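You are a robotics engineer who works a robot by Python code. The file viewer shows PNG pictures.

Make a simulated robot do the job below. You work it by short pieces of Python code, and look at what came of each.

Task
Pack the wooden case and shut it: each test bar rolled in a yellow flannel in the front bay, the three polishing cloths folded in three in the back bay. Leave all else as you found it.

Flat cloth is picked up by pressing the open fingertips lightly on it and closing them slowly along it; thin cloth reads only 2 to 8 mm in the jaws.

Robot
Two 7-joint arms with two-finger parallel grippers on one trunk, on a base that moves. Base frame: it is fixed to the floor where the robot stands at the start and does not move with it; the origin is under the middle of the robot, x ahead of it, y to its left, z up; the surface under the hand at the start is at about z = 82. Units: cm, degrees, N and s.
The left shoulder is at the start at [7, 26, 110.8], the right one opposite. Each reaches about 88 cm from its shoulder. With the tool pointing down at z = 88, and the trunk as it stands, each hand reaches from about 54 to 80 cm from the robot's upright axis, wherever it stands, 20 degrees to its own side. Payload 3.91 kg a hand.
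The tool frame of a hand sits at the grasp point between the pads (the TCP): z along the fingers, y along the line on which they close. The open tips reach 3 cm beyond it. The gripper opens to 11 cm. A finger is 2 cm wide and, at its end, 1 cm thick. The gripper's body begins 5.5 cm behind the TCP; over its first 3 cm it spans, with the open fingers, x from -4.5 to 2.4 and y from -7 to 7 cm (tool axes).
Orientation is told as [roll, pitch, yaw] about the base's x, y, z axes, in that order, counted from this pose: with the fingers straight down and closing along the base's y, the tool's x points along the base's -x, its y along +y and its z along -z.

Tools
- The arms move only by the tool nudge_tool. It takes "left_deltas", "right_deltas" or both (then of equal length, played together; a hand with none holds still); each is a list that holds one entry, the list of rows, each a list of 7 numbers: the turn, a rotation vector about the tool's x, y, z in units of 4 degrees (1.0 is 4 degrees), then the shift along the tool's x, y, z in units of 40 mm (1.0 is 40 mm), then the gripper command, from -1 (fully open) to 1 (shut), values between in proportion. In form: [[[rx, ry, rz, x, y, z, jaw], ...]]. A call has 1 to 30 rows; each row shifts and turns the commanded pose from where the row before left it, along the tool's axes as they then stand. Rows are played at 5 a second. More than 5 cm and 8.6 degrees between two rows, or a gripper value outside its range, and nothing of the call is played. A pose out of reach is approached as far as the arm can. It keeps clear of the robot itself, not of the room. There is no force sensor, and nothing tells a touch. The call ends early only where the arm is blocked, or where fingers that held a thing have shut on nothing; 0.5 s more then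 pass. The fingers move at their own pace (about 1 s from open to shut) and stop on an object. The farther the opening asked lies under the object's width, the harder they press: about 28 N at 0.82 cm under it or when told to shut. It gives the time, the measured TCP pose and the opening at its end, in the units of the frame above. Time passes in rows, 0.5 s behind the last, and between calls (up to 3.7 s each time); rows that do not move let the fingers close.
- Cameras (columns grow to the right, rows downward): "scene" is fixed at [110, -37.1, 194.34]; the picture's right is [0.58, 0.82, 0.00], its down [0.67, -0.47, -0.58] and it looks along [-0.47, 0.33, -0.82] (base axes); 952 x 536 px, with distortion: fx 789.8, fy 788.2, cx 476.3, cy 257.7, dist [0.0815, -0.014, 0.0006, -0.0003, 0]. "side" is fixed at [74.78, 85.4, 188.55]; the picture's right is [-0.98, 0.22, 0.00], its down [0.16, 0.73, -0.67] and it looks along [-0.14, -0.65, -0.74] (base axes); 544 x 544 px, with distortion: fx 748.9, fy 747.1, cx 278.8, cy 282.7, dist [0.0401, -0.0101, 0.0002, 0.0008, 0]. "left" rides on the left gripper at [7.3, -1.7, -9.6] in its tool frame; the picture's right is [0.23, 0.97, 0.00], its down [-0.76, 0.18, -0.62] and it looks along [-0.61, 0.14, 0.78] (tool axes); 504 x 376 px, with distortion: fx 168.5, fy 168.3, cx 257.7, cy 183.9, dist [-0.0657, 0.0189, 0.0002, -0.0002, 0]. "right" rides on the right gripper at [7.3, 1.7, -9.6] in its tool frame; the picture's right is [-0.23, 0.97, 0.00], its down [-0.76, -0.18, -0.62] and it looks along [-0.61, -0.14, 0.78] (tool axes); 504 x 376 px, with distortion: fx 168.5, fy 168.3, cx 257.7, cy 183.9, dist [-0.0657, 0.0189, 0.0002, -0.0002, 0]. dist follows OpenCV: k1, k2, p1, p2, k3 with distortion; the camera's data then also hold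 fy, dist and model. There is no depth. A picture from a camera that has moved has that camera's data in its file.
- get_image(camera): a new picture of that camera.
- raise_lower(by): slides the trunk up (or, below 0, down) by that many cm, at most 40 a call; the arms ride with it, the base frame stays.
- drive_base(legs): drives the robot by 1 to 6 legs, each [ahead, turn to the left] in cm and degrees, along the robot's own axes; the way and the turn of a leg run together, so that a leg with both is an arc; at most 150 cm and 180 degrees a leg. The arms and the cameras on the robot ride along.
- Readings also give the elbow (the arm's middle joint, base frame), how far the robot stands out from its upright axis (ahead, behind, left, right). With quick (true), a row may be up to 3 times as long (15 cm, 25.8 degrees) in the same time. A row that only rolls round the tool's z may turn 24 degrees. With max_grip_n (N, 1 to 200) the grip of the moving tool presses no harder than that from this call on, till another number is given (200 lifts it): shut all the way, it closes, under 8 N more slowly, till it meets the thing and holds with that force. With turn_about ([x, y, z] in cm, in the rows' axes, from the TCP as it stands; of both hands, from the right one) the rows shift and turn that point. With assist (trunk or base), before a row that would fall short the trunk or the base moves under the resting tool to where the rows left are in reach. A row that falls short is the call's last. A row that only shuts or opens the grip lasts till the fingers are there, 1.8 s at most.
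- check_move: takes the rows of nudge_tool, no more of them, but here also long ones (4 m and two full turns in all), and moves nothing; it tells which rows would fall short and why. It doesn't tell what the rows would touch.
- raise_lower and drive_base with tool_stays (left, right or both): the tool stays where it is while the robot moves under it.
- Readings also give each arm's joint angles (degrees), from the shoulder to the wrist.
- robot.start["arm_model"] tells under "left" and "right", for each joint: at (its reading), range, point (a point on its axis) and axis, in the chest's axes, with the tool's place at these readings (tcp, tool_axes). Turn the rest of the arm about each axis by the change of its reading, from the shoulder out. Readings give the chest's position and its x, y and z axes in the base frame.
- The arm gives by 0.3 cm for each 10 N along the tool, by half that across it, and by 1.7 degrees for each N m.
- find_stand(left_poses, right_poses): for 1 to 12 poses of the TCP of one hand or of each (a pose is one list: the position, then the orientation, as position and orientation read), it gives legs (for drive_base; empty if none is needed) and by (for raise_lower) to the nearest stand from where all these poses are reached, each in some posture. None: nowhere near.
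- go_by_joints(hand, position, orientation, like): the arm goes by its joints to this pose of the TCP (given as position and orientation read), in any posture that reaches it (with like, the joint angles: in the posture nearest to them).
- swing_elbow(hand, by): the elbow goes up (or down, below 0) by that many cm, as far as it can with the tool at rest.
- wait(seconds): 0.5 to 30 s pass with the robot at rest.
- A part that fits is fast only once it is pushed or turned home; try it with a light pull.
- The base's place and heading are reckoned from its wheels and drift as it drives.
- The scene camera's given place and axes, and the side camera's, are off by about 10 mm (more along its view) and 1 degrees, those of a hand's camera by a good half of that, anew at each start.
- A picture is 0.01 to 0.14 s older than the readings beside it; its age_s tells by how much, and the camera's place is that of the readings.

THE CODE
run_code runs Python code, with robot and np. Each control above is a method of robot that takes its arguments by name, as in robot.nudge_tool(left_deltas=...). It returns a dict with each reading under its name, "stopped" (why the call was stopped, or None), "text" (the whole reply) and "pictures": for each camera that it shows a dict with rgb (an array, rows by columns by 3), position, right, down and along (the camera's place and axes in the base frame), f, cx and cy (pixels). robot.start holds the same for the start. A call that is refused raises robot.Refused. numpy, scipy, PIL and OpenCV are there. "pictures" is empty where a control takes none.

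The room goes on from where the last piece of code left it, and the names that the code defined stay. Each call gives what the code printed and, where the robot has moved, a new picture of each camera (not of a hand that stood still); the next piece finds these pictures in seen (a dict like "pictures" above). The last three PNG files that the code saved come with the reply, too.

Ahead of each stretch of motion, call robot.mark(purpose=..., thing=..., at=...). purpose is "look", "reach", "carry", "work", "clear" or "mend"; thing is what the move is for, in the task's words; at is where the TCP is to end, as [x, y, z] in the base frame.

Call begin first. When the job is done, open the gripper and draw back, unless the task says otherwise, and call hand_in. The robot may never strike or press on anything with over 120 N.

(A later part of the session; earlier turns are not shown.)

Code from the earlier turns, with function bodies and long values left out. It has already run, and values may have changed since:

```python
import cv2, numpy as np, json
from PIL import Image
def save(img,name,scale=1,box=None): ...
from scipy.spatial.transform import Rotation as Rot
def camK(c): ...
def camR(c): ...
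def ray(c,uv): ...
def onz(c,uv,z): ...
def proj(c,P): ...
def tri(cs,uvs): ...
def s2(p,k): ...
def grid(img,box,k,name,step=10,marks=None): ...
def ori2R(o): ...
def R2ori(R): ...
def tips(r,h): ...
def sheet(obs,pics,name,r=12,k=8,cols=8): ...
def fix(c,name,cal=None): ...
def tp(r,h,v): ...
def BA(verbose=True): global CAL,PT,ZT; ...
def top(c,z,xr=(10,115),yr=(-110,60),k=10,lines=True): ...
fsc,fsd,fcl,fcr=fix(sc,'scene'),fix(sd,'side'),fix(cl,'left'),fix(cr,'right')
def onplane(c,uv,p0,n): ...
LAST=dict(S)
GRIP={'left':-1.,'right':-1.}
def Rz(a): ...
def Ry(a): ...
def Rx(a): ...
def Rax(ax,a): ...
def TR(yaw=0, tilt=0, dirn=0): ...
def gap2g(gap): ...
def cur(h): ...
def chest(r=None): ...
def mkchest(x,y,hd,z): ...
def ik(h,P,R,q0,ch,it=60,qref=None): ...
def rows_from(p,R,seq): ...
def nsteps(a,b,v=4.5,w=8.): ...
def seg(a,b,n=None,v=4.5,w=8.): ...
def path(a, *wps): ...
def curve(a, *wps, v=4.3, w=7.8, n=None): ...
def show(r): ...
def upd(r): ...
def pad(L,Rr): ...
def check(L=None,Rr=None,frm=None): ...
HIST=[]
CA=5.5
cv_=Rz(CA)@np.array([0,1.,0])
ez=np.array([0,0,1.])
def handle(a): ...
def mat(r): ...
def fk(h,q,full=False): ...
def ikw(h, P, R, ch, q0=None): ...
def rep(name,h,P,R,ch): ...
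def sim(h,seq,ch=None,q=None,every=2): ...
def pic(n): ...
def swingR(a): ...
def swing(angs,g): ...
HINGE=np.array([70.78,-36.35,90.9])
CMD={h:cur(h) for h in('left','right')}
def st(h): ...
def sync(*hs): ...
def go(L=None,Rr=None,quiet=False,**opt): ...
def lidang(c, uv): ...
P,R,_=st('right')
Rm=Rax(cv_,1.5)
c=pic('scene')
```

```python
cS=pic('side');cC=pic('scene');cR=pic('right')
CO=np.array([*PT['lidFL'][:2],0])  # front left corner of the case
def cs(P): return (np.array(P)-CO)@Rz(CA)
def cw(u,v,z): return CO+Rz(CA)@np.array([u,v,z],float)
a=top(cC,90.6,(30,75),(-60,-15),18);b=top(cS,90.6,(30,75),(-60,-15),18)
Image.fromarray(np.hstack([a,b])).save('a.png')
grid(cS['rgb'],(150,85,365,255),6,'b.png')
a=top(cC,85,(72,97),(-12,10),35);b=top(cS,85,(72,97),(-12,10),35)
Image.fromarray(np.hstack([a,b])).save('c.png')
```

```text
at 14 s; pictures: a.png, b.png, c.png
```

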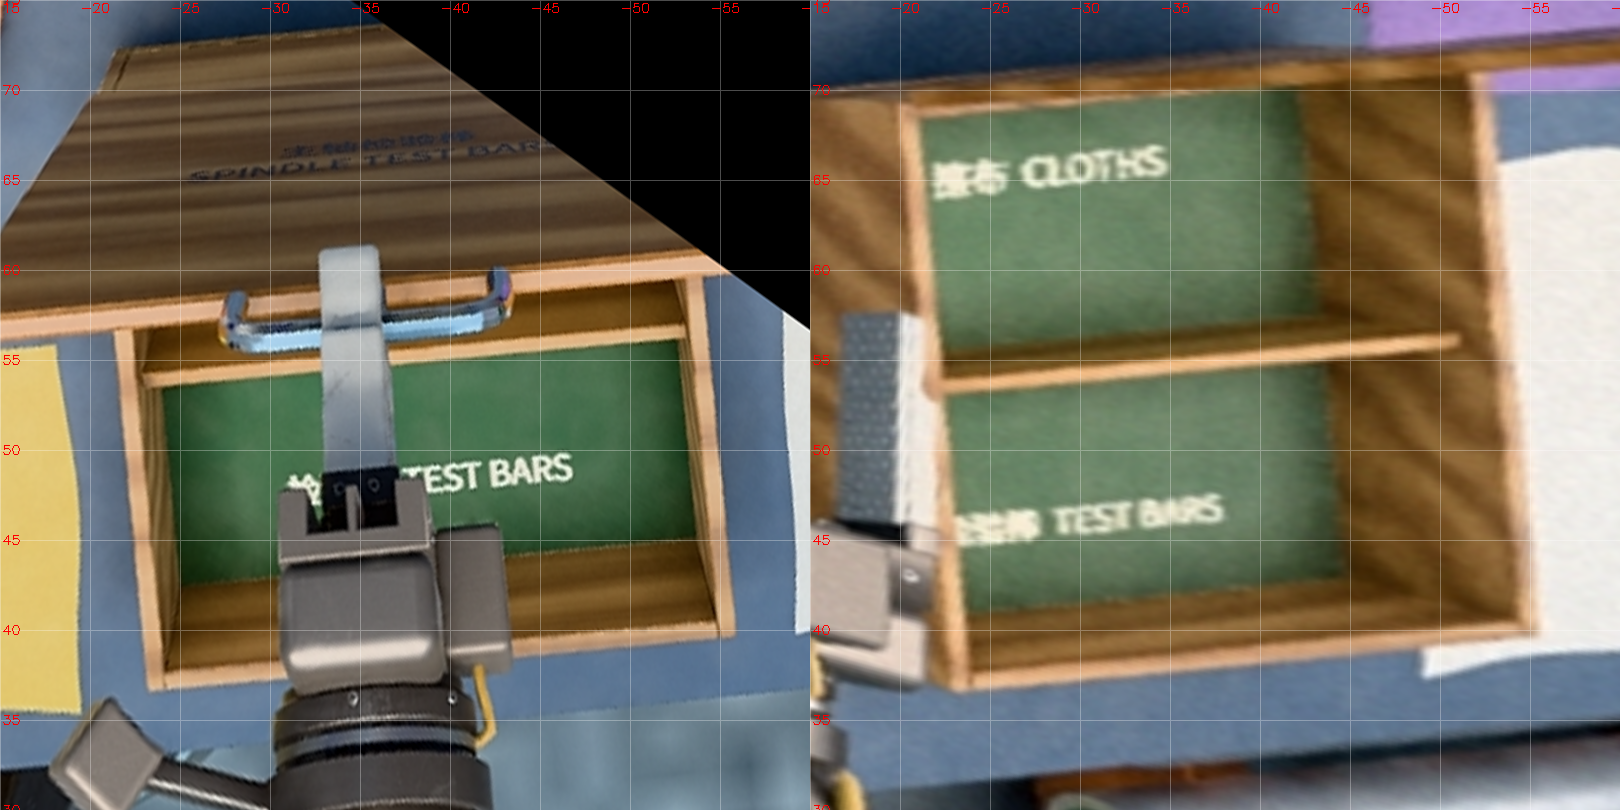

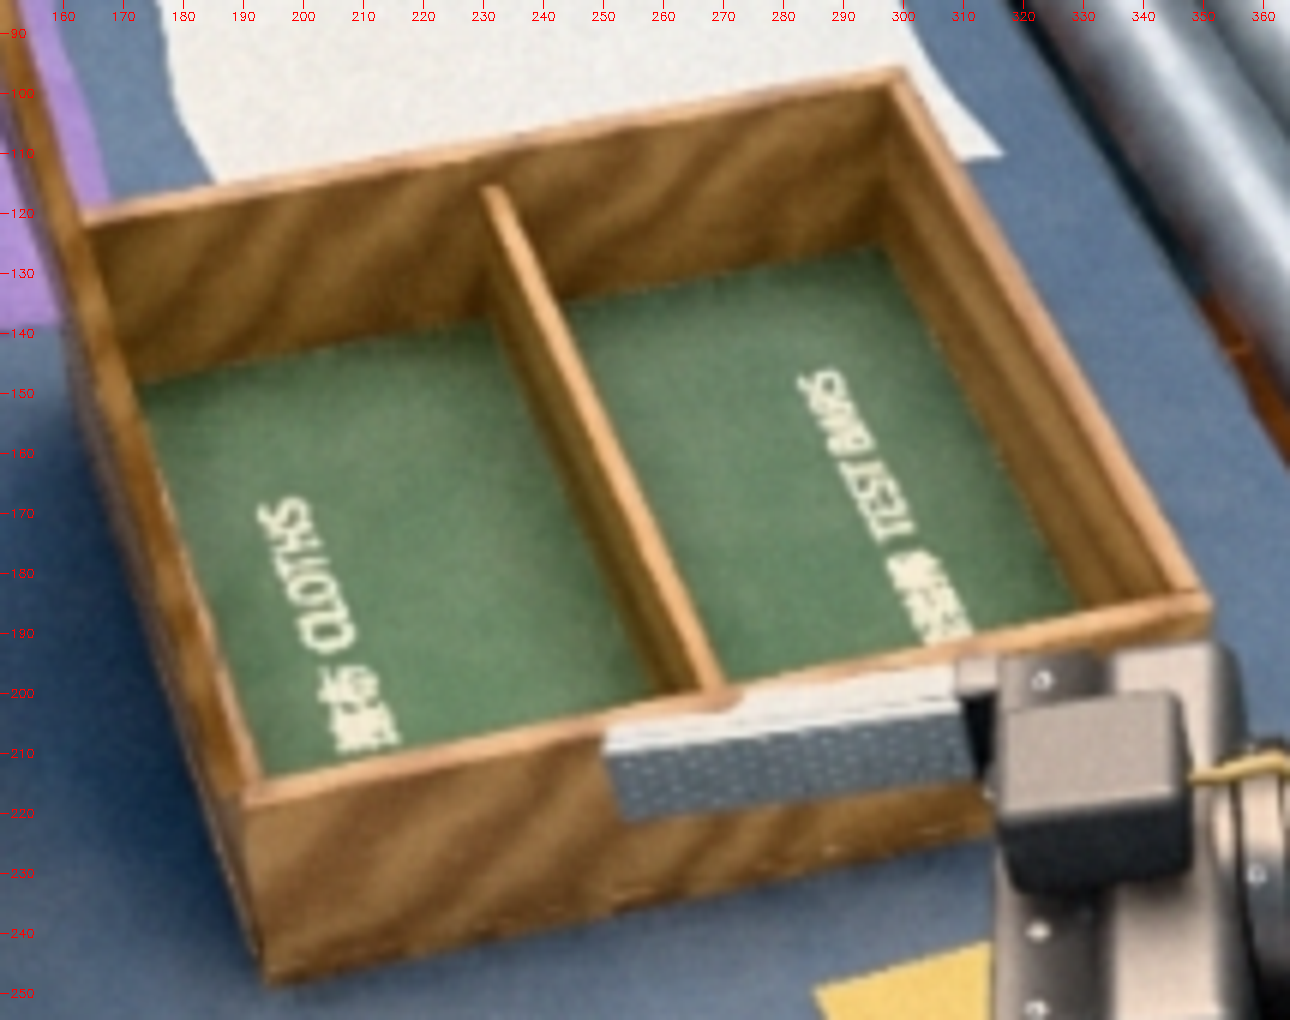

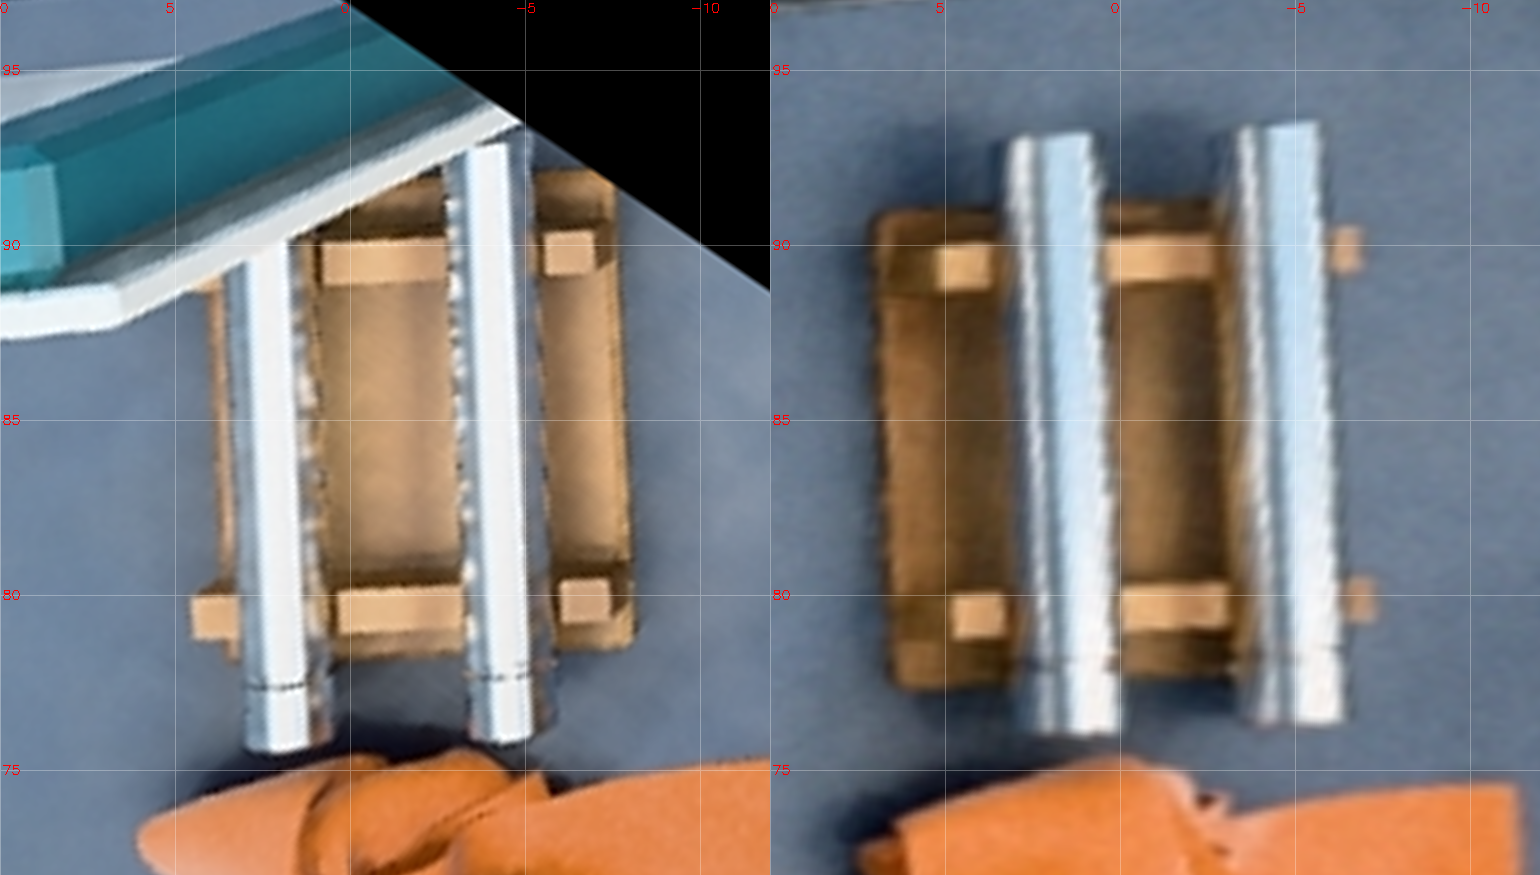

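```python
P,R,g=st('right')
tgt=P-10*R[:,2]
robot.mark(purpose='clear',thing='handle of the wooden case',at=[float(v) for v in tgt])
r=go(None,path(st('right'),(P-3*R[:,2]+[-.3,0,.3],R,gap2g(3),1),(tgt,R,gap2g(4.6),2)),quiet=True)
barA=np.array([84.6,2.0,85.2]);barB=np.array([84.85,-4.35,85.2])
Rb=TR(2.3-180,22,2.3)
def barpose(B): return B-2.2*Rb[:,2]
robot.mark(purpose='reach',thing='first test bar',at=[float(v) for v in barpose(barA)])
r=robot.drive_base(legs=[[0,32]]);upd(r);sync();show(r)
preA=barpose(barA)-6*Rb[:,2]
Rs=curve(st('right'),((77,3,108),TR(-140,25,10),gap2g(4.6)),(preA,Rb,gap2g(4.6)))
Ls=curve(st('left'),((33,48,112),TR(-70,30,20),-.3),((29,40,103),TR(-150,0,0),gap2g(4)))
print(len(Rs),len(Ls));check(Ls,Rs);sim('right',Rs,every=4);sim('left',Ls,every=4);
```

```text
right miss [-0.36  0.06  0.35] 0.7 gap 4.58
left [39.36, 53.49, 125.12] [-0.4, -77.9, 18.0] gap 11.0 q [109.3, 54.8, -114.4, 126.3, -11.7, -51.4, 112.5] elb [-4.2, 62.9, 137.5]
right [77.27, 5.69, 135.83] [43.6, 0.2, -52.0] gap 4.58 q [131.7, 42.9, -113.3, 84.1, -62.9, 4.1, -142.0] elb [52.0, -25.8, 149.6]
t 17.8 base [0.22, -0.07, 32.6] chest [0.06, -0.03, 130.72] stopped None
16 24
every row is in reach
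1 [ 77.2    5.44 133.74] err 0.0 m 20 [ 130   43 -113   86  -64    1 -133] [ 52. -26. 149.]
5 [ 77.05   4.47 124.48] err 0.0 m 18 [ 123   42 -115   91  -66   -8  -98] [ 54. -24. 146.]
9 [ 77.     3.51 114.03] err 0.0 m 18 [ 112   40 -117   88  -66  -10  -67] [ 56. -21. 141.]
13 [ 77.93   2.57 102.55] err 0.0 m 21 [  97   38 -113   77  -63  -12  -44] [ 58. -19. 133.]
16 [81.53  1.88 92.8 ] err 0.0 m 27 [  82   33 -105   54  -57  -12  -37] [ 57. -15. 125.]
1 [ 38.8   53.21 124.  ] err 0.0 m 18 [ 106   57 -109  126  -17  -47  107] [ -5.  63. 136.]
5 [ 36.67  51.79 119.69] err 0.0 m 18 [102  58 -98 126 -39 -32  91] [ -6.  63. 135.]
9 [ 34.72  50.01 115.65] err 0.0 m 19 [104  52 -98 125 -57 -23  79] [ -2.  63. 136.]
13 [ 32.96  47.95 111.91] err 0.0 m 19 [ 112   39 -112  125  -64  -18   69] [  5.  60. 142.]
17 [ 31.37  45.47 108.44] err 0.0 m 22 [ 109   39 -113  122  -62   -9   39] [  6.  60. 140.]
21 [ 29.95  42.49 105.23] err 0.0 m 21 [ 108   32 -115  119  -63   -1   14] [ 10.  58. 140.]
24 [ 29.  40. 103.] err 0.0 m 20 [ 107   24 -119  117  -64    4   -3] [ 14.  55. 140.]
at 18 s; pictures: scene, right, left, side
```

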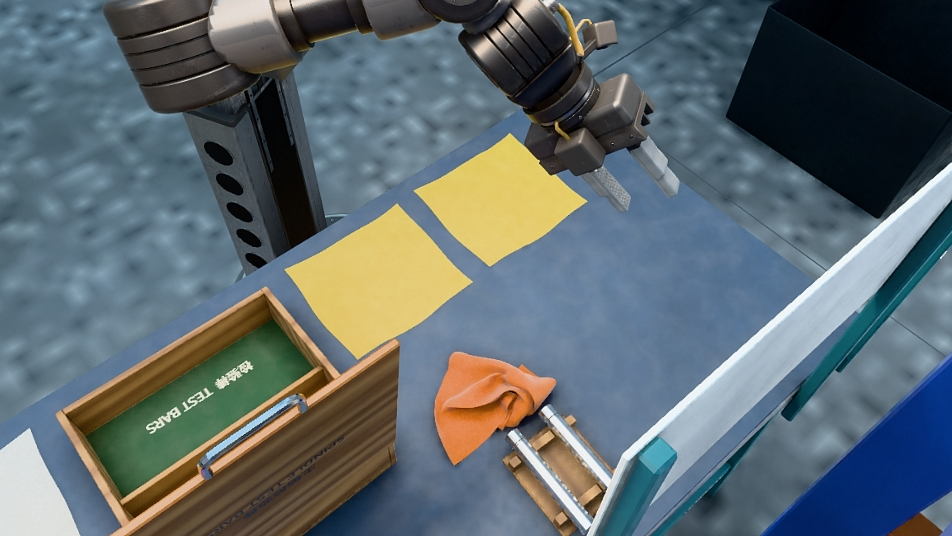

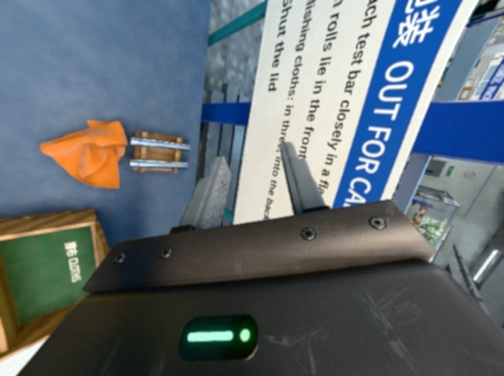

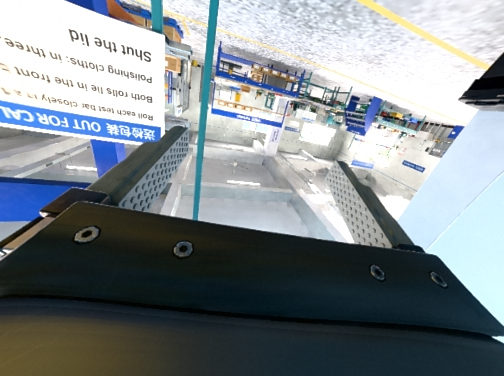

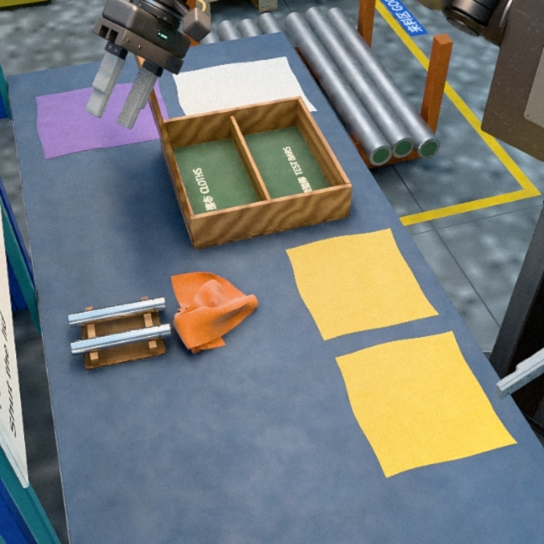

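```python
robot.mark(purpose='reach',thing='first test bar',at=[float(v) for v in barpose(barA)])
r=go(None,Rs)
cR=pic('right');cC=pic('scene');cS=pic('side')
a=top(cR,85,(66,97),(-14,12),30);b=top(fsc,85,(66,97),(-14,12),30)
Image.fromarray(np.hstack([a,b])).save('a.png')
T=tips(LAST,'right')
u,v=proj(cC,T.mean(0))[0].astype(int);a=grid(cC['rgb'],(u-50,v-60,u+50,v+30),8,None,marks=proj(cC,T))
u,v=proj(cS,T.mean(0))[0].astype(int);b=grid(cS['rgb'],(u-50,v-60,u+50,v+30),8,None,marks=proj(cS,T))
Image.fromarray(np.hstack([a,b])).save('b.png')
```

```text
left [39.37, 53.55, 125.08] [-0.5, -77.8, 18.1] gap 11.0 q [109.4, 54.8, -114.4, 126.3, -11.9, -51.3, 112.7] elb [-4.2, 62.9, 137.5]
right [81.58, 1.92, 92.77] [0.2, 21.9, -177.7] gap 4.58 q [83.6, 31.9, -109.0, 54.5, -56.2, -9.9, -34.9] elb [57.4, -15.0, 125.9]
t 21.4 base [0.22, -0.07, 32.6] chest [0.07, 0.03, 130.66] stopped None
right miss [ 0.05  0.04 -0.03] 0.2 gap 4.58
at 21 s; pictures: scene, right, side, a.png, b.png
```

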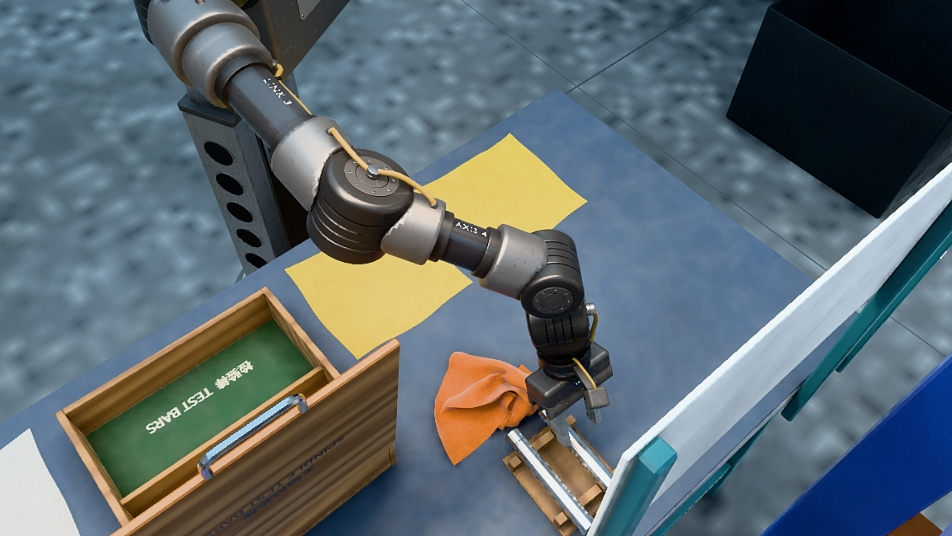

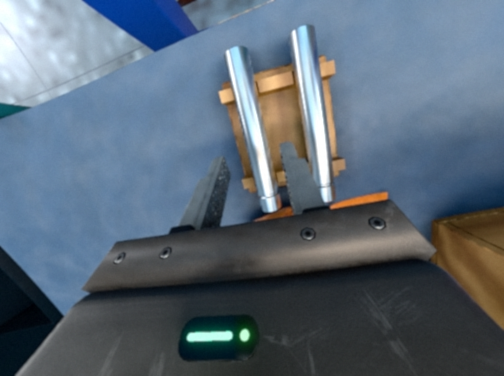

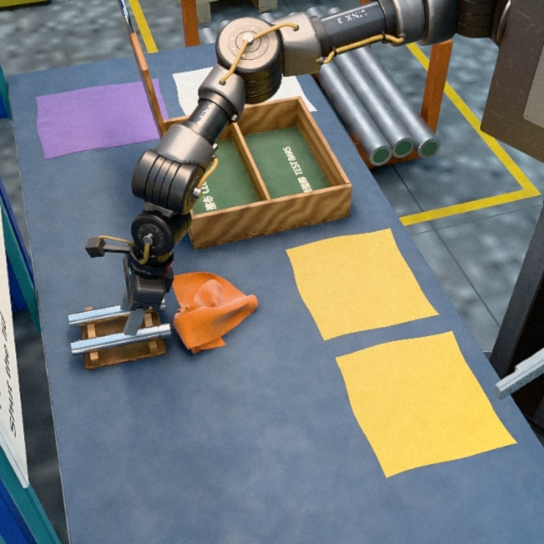

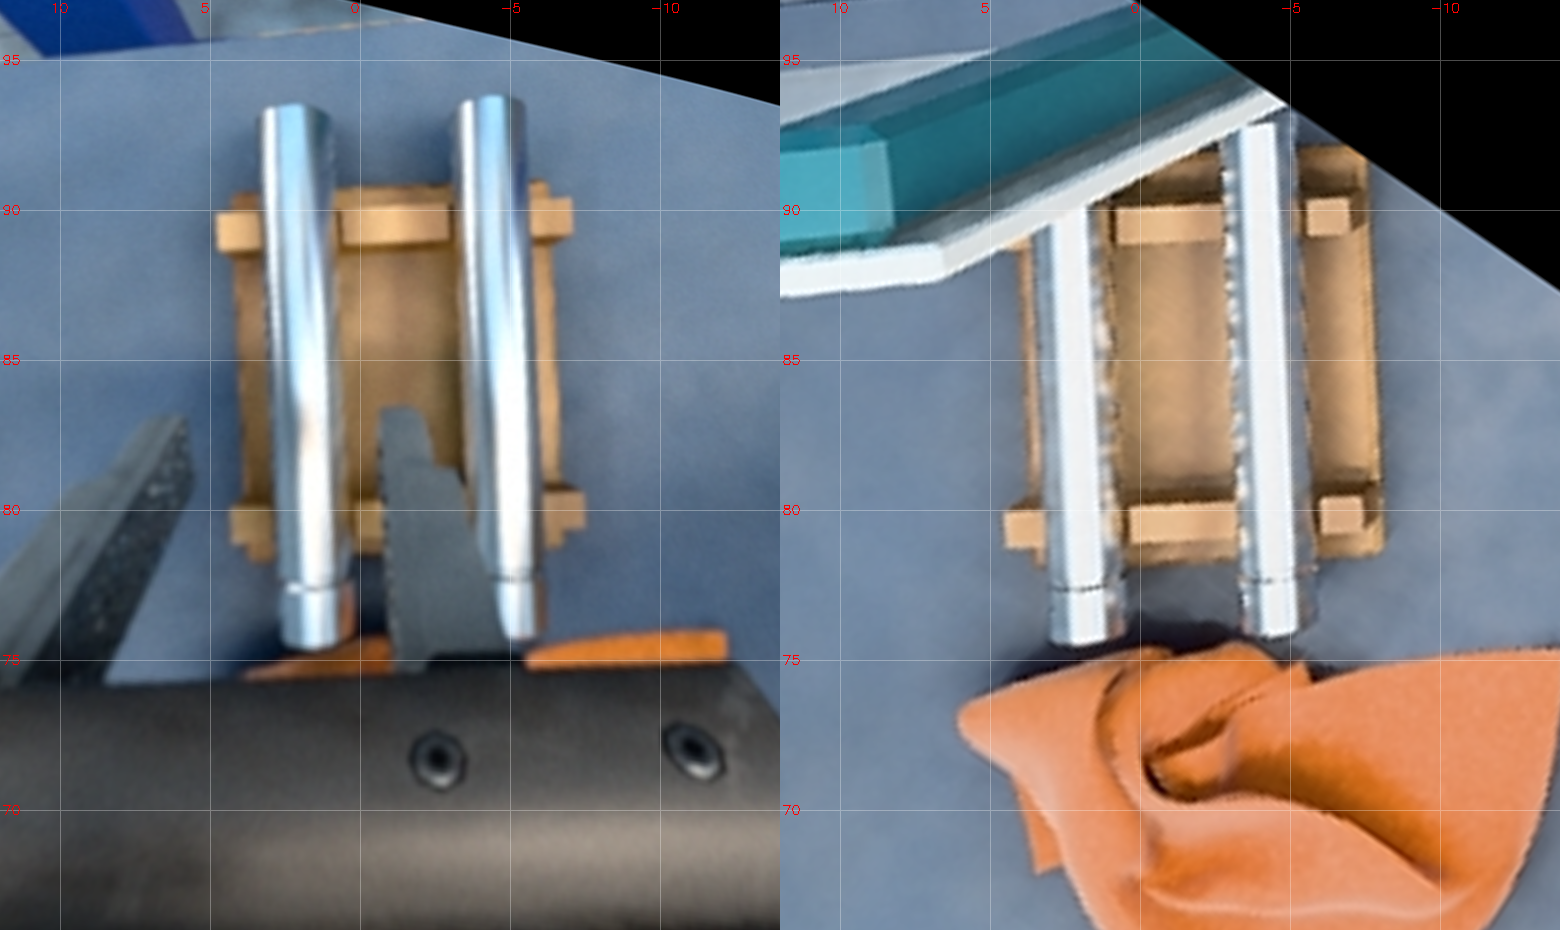

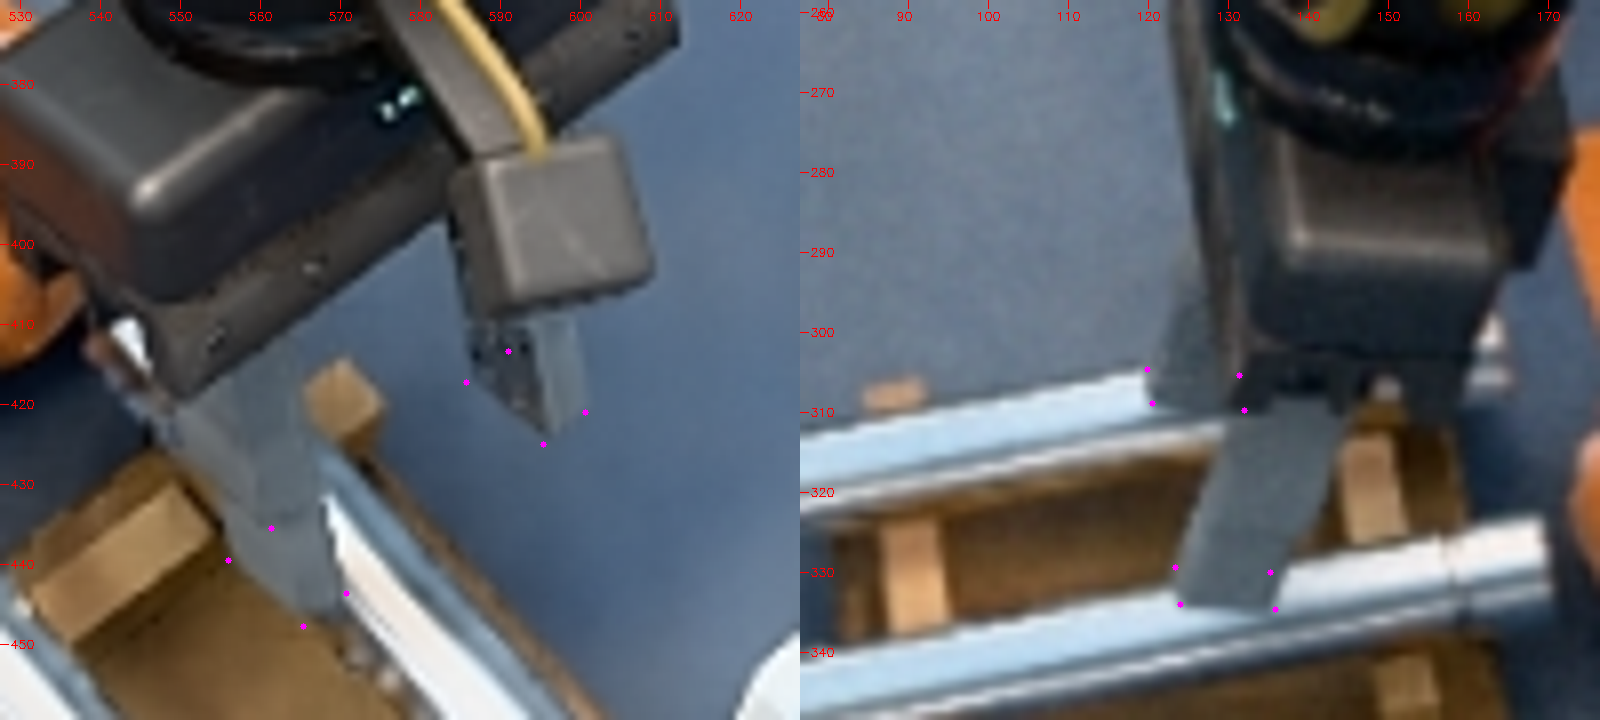

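```python
barA=np.array([84.5,1.85,85.25]);barB=np.array([84.8,-4.5,85.25])
def barpose(B,R=None): R=Rb if R is None else R; return np.array(B)-2.25*R[:,2]
PA=barpose(barA)
robot.mark(purpose='reach',thing='first test bar',at=[float(v) for v in PA])
r=go(None,path(st('right'),(PA,Rb,None,3),(None,None,1,1)),max_grip_n=45,quiet=True)
Rp=Rz(94.25-2.3)@Rb; put2=np.array([33.7,22.1,83.3]);PP=barpose(put2,Rp)
Rs=path(st('right'),(PA+[0,0,1.5],None,None,1))
Rs+=curve(Rs[-1],(PA+[-2,0,7],Rz(3)@Rb,1),((58,13,96),Rz(45)@Rb,1),(PP+[1,0,6],Rz(-2)@Rp,1),(PP+[0,0,2],Rp,1))
print(len(Rs));c=check(None,Rs)
if 2.0<r['right_finger_gap']<2.9 and 'every row' in c['text']:
    robot.mark(purpose='carry',thing='first test bar',at=[float(v) for v in PP])
    r=go(None,Rs)
    cR=pic('right');cC=pic('scene');cS=pic('side')
    a=top(cR,82,(20,52),(6,38),25);b=top(cC,82,(20,52),(6,38),25)
    Image.fromarray(np.hstack([a,b])).save('a.png')
```

```text
right miss [0.   0.04 0.03] 0.2 gap 2.52
17
every row is in reach
left [39.34, 53.57, 125.09] [-0.7, -77.9, 18.2] gap 11.0 q [109.3, 54.8, -114.4, 126.3, -11.7, -51.4, 112.5] elb [-4.2, 62.9, 137.5]
right [33.69, 21.26, 87.33] [0.0, 21.8, -85.7] gap 2.52 q [75.2, 10.9, -112.9, 110.8, -49.8, -34.4, -62.9] elb [52.7, -2.4, 119.9]
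t 27.4 base [0.22, -0.07, 32.6] chest [0.04, 0.06, 130.71] stopped None
right miss [-0.07  0.   -0.06] 0.2 gap 2.52
at 27 s; pictures: scene, right, side, a.png
```

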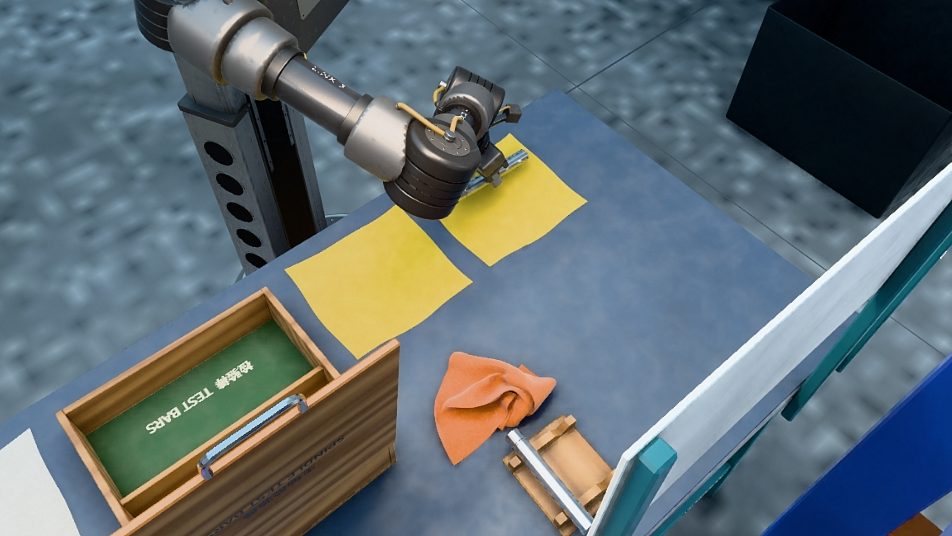

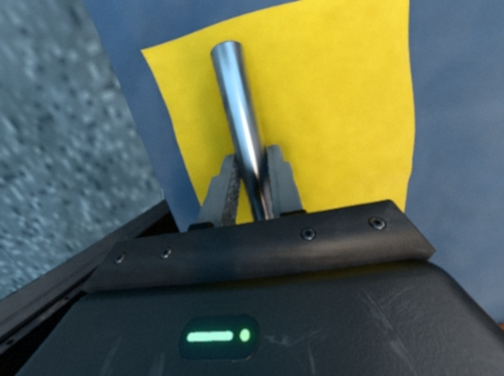

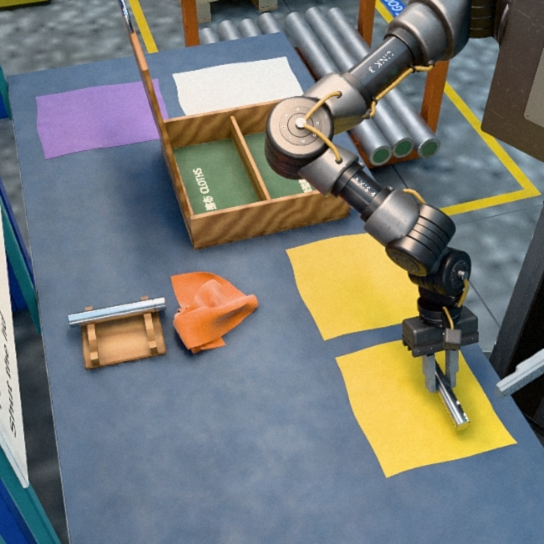

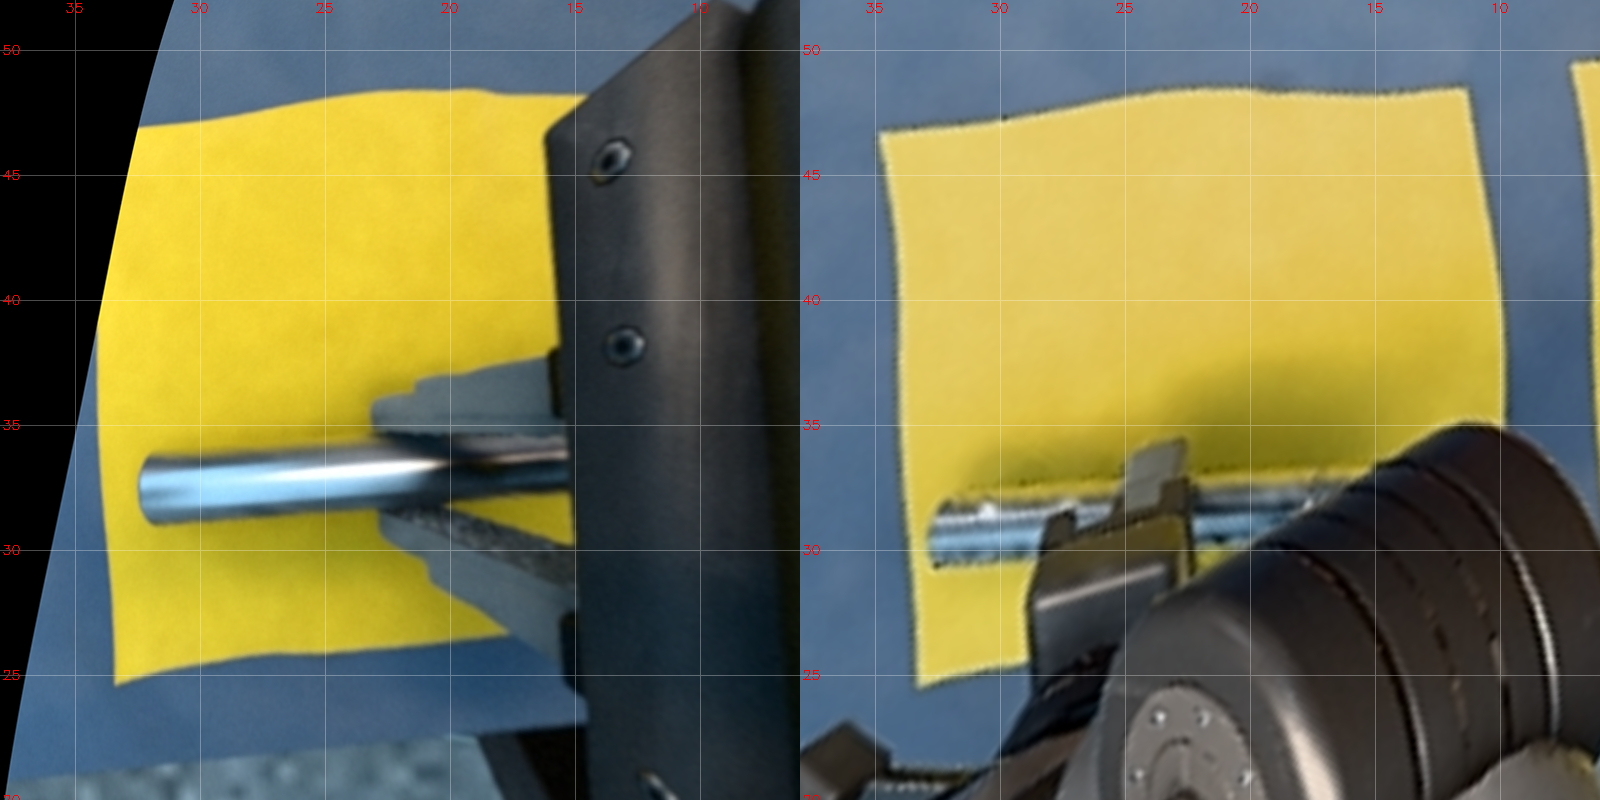

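```python
r=go(None,path(st('right'),(PP+[0,0,.5],None,None,1),(PP+[0,0,-.05],None,None,1)),quiet=True)
robot.mark(purpose='clear',thing='first test bar',at=[float(v) for v in PP+[0,0,4]])
r=go(None,path(st('right'),(None,None,gap2g(4.2),1)),quiet=True)
FA=4.25; fu=Rz(FA)@np.array([1.,0,0]); fv=Rz(FA)@np.array([0,1.,0])
Rq=TR(FA-180)
def flapplan(C,mL,mR,fa,end=(2.3,1.3),tilt=40):
    # C: bar centre; mL,mR: distance of the cloth edge from the bar at each hand
    fu=Rz(fa)@np.array([1.,0,0]); fv=Rz(fa)@np.array([0,1.,0]);Rq=TR(fa-180);out={}
    for h,s,m in(('left',1,mL),('right',-1,mR)):
        base=np.array([C[0],C[1],0])-fu*(m-.8)
        p0=base+fv*s*8.6+ez*84.8;p1=base+fv*s*7.3+ez*84.8
        L=m-1.8;Rr=1.35;fold=[]
        for phi,t in((12,0),(30,2),(50,6),(72,12),(95,18),(118,24),(140,30),(162,36)):
            f=np.radians(phi);E=Rr*np.array([-np.sin(f),-np.cos(f)])+(L-Rr*f)*np.array([-np.cos(f),np.sin(f)])
            fold.append((E,t*tilt/40))
        fold.append((np.array(end),tilt));seq=[]
        for E,t in fold:
            R=Rax(fv,t)@Rq;e=np.array(C)+fu*E[0]+ez*E[1]+fv*s*7.3
            seq.append((e-R@np.array([1,0,3.]),R,1.))
        out[h]=dict(p0=p0,p1=p1,R=Rq,fold=seq)
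    return out
FL=flapplan([33.65,22.1,83.25],7.6,7.85,FA)
Rs=path(st('right'),(PP+[0,0,3.5],None,None,1))
Rs+=curve(Rs[-1],(PP+[-2,-4,6],TR(-125,10,94),None),(FL['right']['p0']+[0,0,3],Rq,None))
Ls=curve(st('left'),((33,46,108),TR(-70,30,20),-.3),((28,36,95),TR(-140,0,0),gap2g(4.2)),(FL['left']['p0']+[0,0,3],Rq,gap2g(4.2)),w=8.4)
print(len(Ls),len(Rs));check(Ls,Rs)
for h,s in(('left',Ls),('right',Rs)):
    q=sim(h,s,every=8);sim(h,[(FL[h]['p0'],Rq,0),(FL[h]['p1'],Rq,0)]+FL[h]['fold'],q=q,every=5)
check([Ls[9],Ls[18],Ls[-1],(FL['left']['p0'],Rq,0),(FL['left']['p1'],Rq,0)]+FL['left']['fold'],[Rs[0],Rs[7],Rs[-1],(FL['right']['p0'],Rq,0),(FL['right']['p1'],Rq,0)]+FL['right']['fold']);
```

```text
right miss [-0.02  0.02  0.1 ] 0.1 gap 2.52
right miss [-0.    0.05 -0.03] 0.1 gap 4.21
25 13
every row is in reach
1 [ 38.82  53.09 123.65] err 0.0 m 18 [ 106   56 -109  126  -17  -47  107] [ -5.  63. 136.]
9 [ 34.5   48.17 111.97] err 0.0 m 18 [ 102   48 -101  126  -58  -27   77] [  1.  62. 136.]
17 [ 29.97  40.57 100.54] err 0.0 m 22 [  99   31 -114  122  -62  -14   33] [ 11.  58. 135.]
25 [26.23 30.17 87.8 ] err 0.0 m 21 [  84   12 -120  114  -63  -18  -19] [ 20.  50. 125.]
1 [26.23 30.17 84.8 ] err 0.0 m 21 [  79   12 -120  110  -63  -20  -23] [ 20.  50. 122.]
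6 [30.21 29.16 89.88] err 0.0 m 19 [  88    4 -120   99  -65    5  -25] [ 24.  46. 128.]
10 [35.53 29.56 88.16] err 1.6 m 1 [  82  -22 -146   46  -73   55  -56] [ 29.  31. 124.]
11 [36.56 29.64 87.49] err 14.3 m 1 [  86  -22 -146   46  -52   74  -43] [ 29.  31. 125.]
1 [33.76 21.26 88.89] err 0.0 m 30 [  75   12 -109  113  -54  -34  -61] [ 53.  -3. 120.]
9 [30.24 15.45 90.82] err 0.0 m 20 [  86   -1 -118  120  -64  -23   25] [ 50.   5. 127.]
13 [27.26 13.   87.8 ] err 0.0 m 18 [  82   -5 -121  119  -66  -21   60] [ 48.   7. 124.]
1 [27.26 13.   84.8 ] err 0.0 m 18 [  77   -4 -122  114  -66  -24   55] [ 48.   6. 121.]
6 [31.22 14.6  90.12] err 0.0 m 24 [  84    7 -115  113  -60   -7   41] [ 53.   0. 125.]
11 [37.64 15.08 87.49] err 0.0 m 26 [  76   15 -112   83  -58   29    7] [ 54.  -5. 121.]
left hand would fall short: row 14 (row 14: joint 2, 3 at its end (1 is at the shoulder); short by 1.2 cm and 4.0 degrees; the last pose is in reach with the trunk moved by 5.0 cm; with assist the robot looks for a place from which the rows are in reach)
at 29 s; pictures: scene, right, side
```

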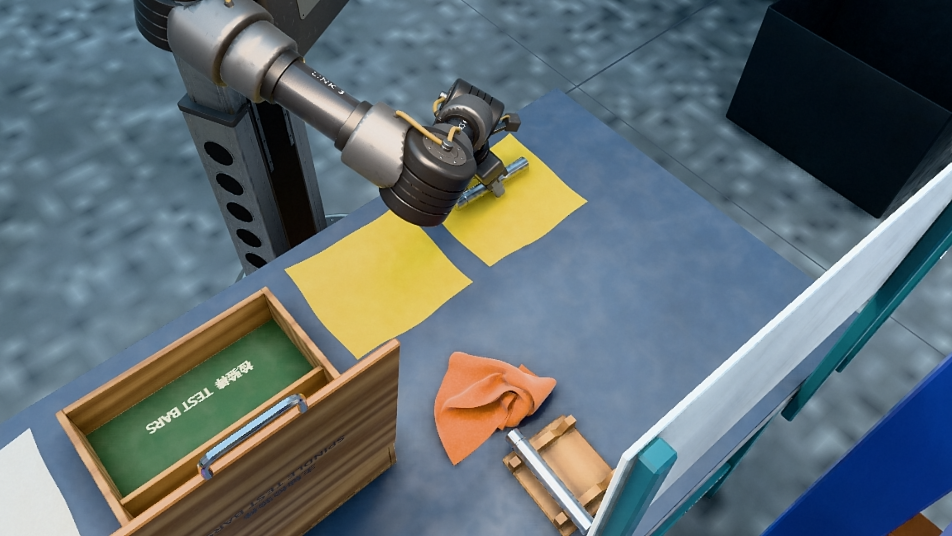

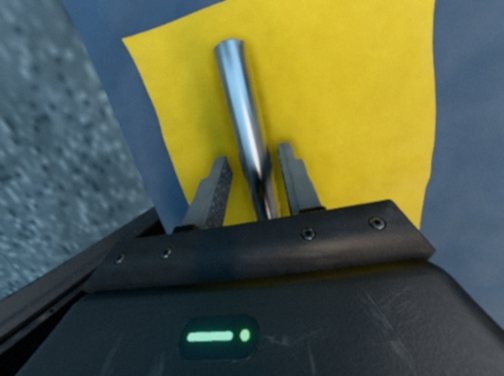

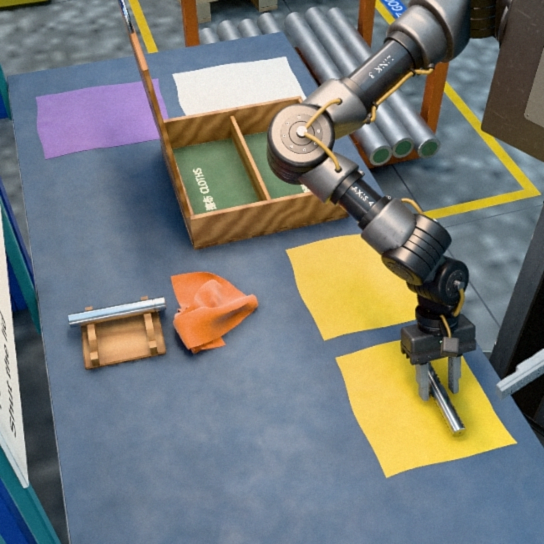

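```python
FL=flapplan([33.65,22.1,83.25],7.6,7.85,FA,tilt=28)
c=check([Ls[9],Ls[18],Ls[-1],(FL['left']['p0'],Rq,0),(FL['left']['p1'],Rq,0)]+FL['left']['fold'],[Rs[0],Rs[7],Rs[-1],(FL['right']['p0'],Rq,0),(FL['right']['p1'],Rq,0)]+FL['right']['fold'])
Rs=path(st('right'),(PP+[0,0,3.5],None,None,2))
Rs+=curve(Rs[-1],(PP+[-2,-4,6],TR(-125,10,94),None),(FL['right']['p0']+[0,0,3],Rq,None),n=len(Ls)-2)
robot.mark(purpose='reach',thing='near edge of the first yellow flannel',at=[float(v) for v in FL['right']['p0']])
r=go(Ls,Rs)
cR=pic('right');cL=pic('left')
a=top(cL,82,(18,46),(6,38),25);b=top(cR,82,(18,46),(6,38),25)
Image.fromarray(np.hstack([a,b])).save('a.png')
```

```text
every row is in reach
left [26.22, 30.18, 87.75] [0.1, 0.0, -175.8] gap 4.13 q [88.3, 9.3, -127.0, 114.6, -55.8, -16.2, -17.5] elb [21.7, 49.1, 127.6]
right [27.29, 12.99, 87.79] [0.0, -0.2, -175.6] gap 4.21 q [80.6, -3.9, -119.2, 118.7, -68.8, -21.7, 59.1] elb [48.1, 6.1, 122.9]
t 34.5 base [0.22, -0.07, 32.6] chest [0.02, 0.03, 130.56] stopped None
left miss [-0.01  0.01 -0.05] 0.1 gap 4.13
right miss [ 0.03 -0.01 -0.01] 0.2 gap 4.21
at 35 s; pictures: scene, right, left, side, a.png
```

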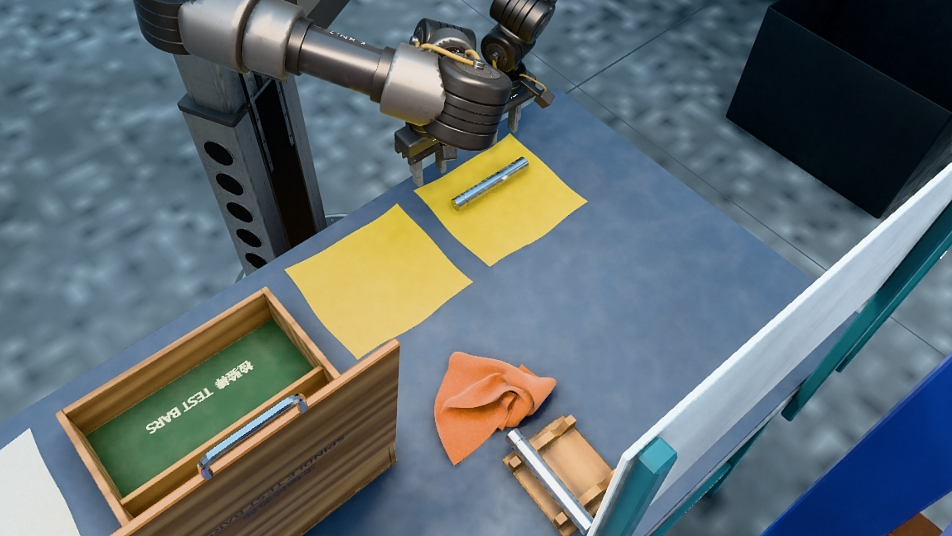

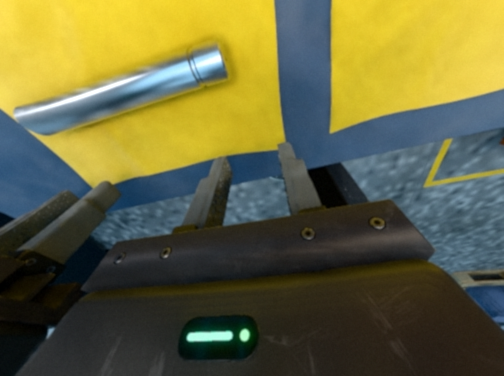

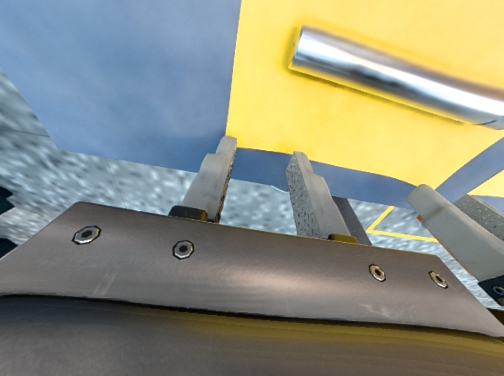

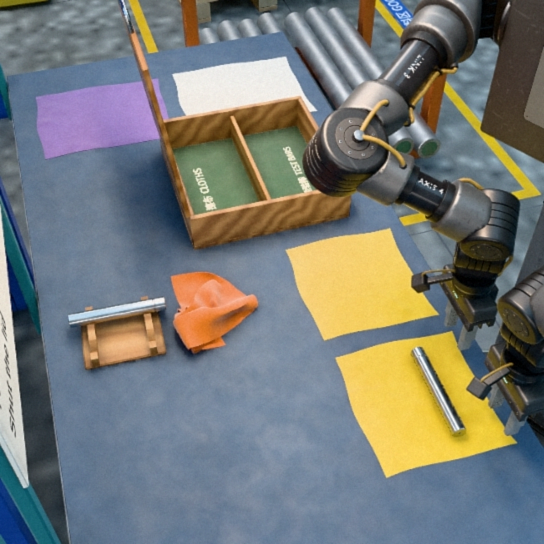

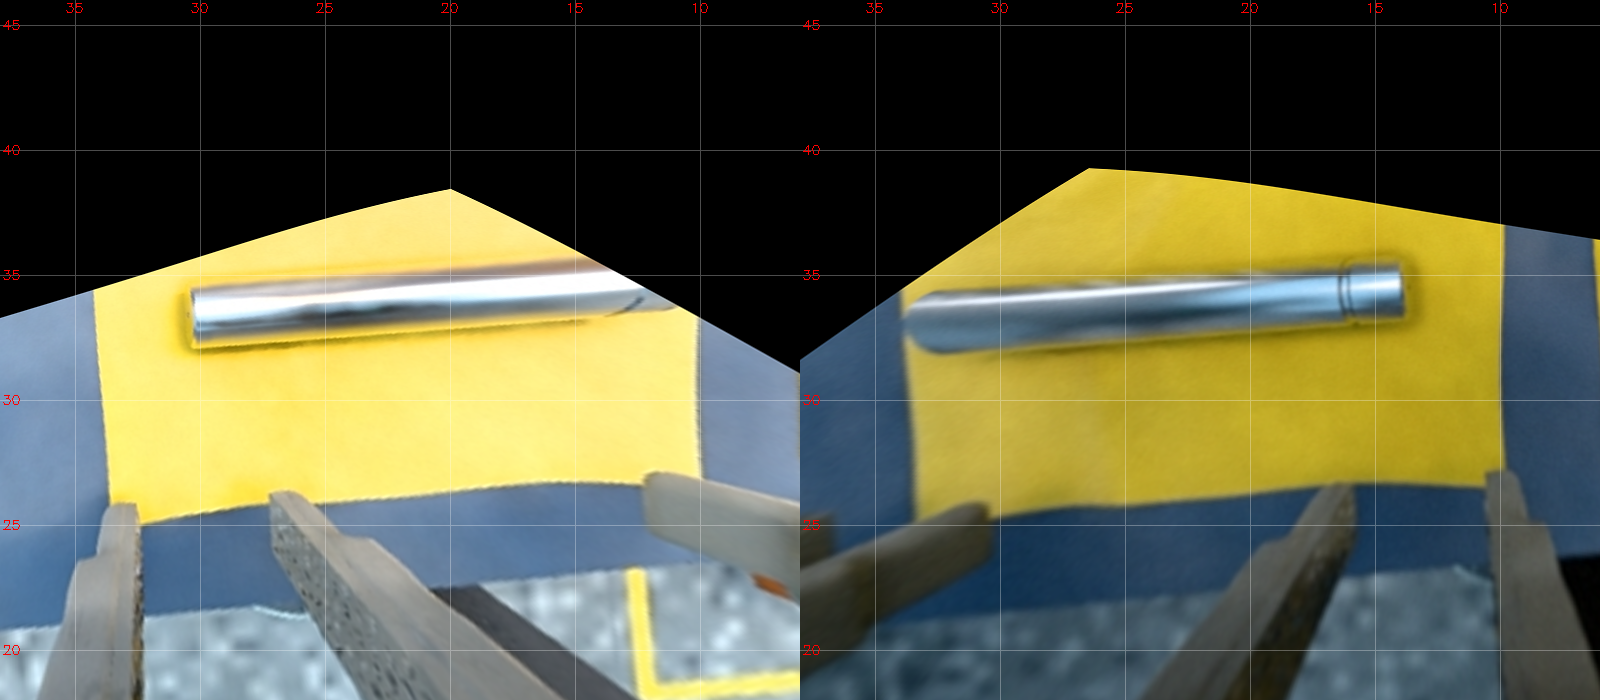

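```python
g0=gap2g(4.2)
sq={h:path(st(h),(FL[h]['p0']+[0,0,.6],None,None,1),(FL[h]['p0'],None,None,1)) for h in FL}
r=go(sq['left'],sq['right'],quiet=True,max_grip_n=200)
robot.mark(purpose='work',thing='near edge of the first yellow flannel',at=[float(v) for v in FL['right']['p1']])
sq={h:path(st(h),(FL[h]['p1'],None,1,7),(None,None,None,1)) for h in FL}
r=go(sq['left'],sq['right'])
cR=pic('right');cL=pic('left')
Image.fromarray(np.hstack([grid(cL['rgb'],(150,20,400,220),4,None,step=20),grid(cR['rgb'],(110,20,360,220),4,None,step=20)])).save('a.png')
```

```text
left miss [ 0.02 -0.04  0.3 ] 0.3 gap 4.13
right miss [0.04 0.02 0.35] 0.3 gap 4.21
left [26.32, 29.01, 85.1] [-0.4, 0.1, -175.8] gap 0.75 q [82.5, 8.6, -124.8, 110.4, -58.4, -19.1, -19.5] elb [21.7, 48.3, 124.0]
right [27.12, 14.02, 85.15] [0.3, 0.3, -175.7] gap 0.75 q [77.1, -5.0, -120.7, 112.4, -67.4, -22.7, 54.6] elb [47.2, 6.3, 120.8]
t 37.1 base [0.22, -0.07, 32.6] chest [-0.06, -0.1, 130.71] stopped None
left miss [-0.01  0.13  0.3 ] 0.4 gap 0.75
right miss [-0.04 -0.28  0.35] 0.4 gap 0.75
at 37 s; pictures: scene, right, left, side, a.png
```

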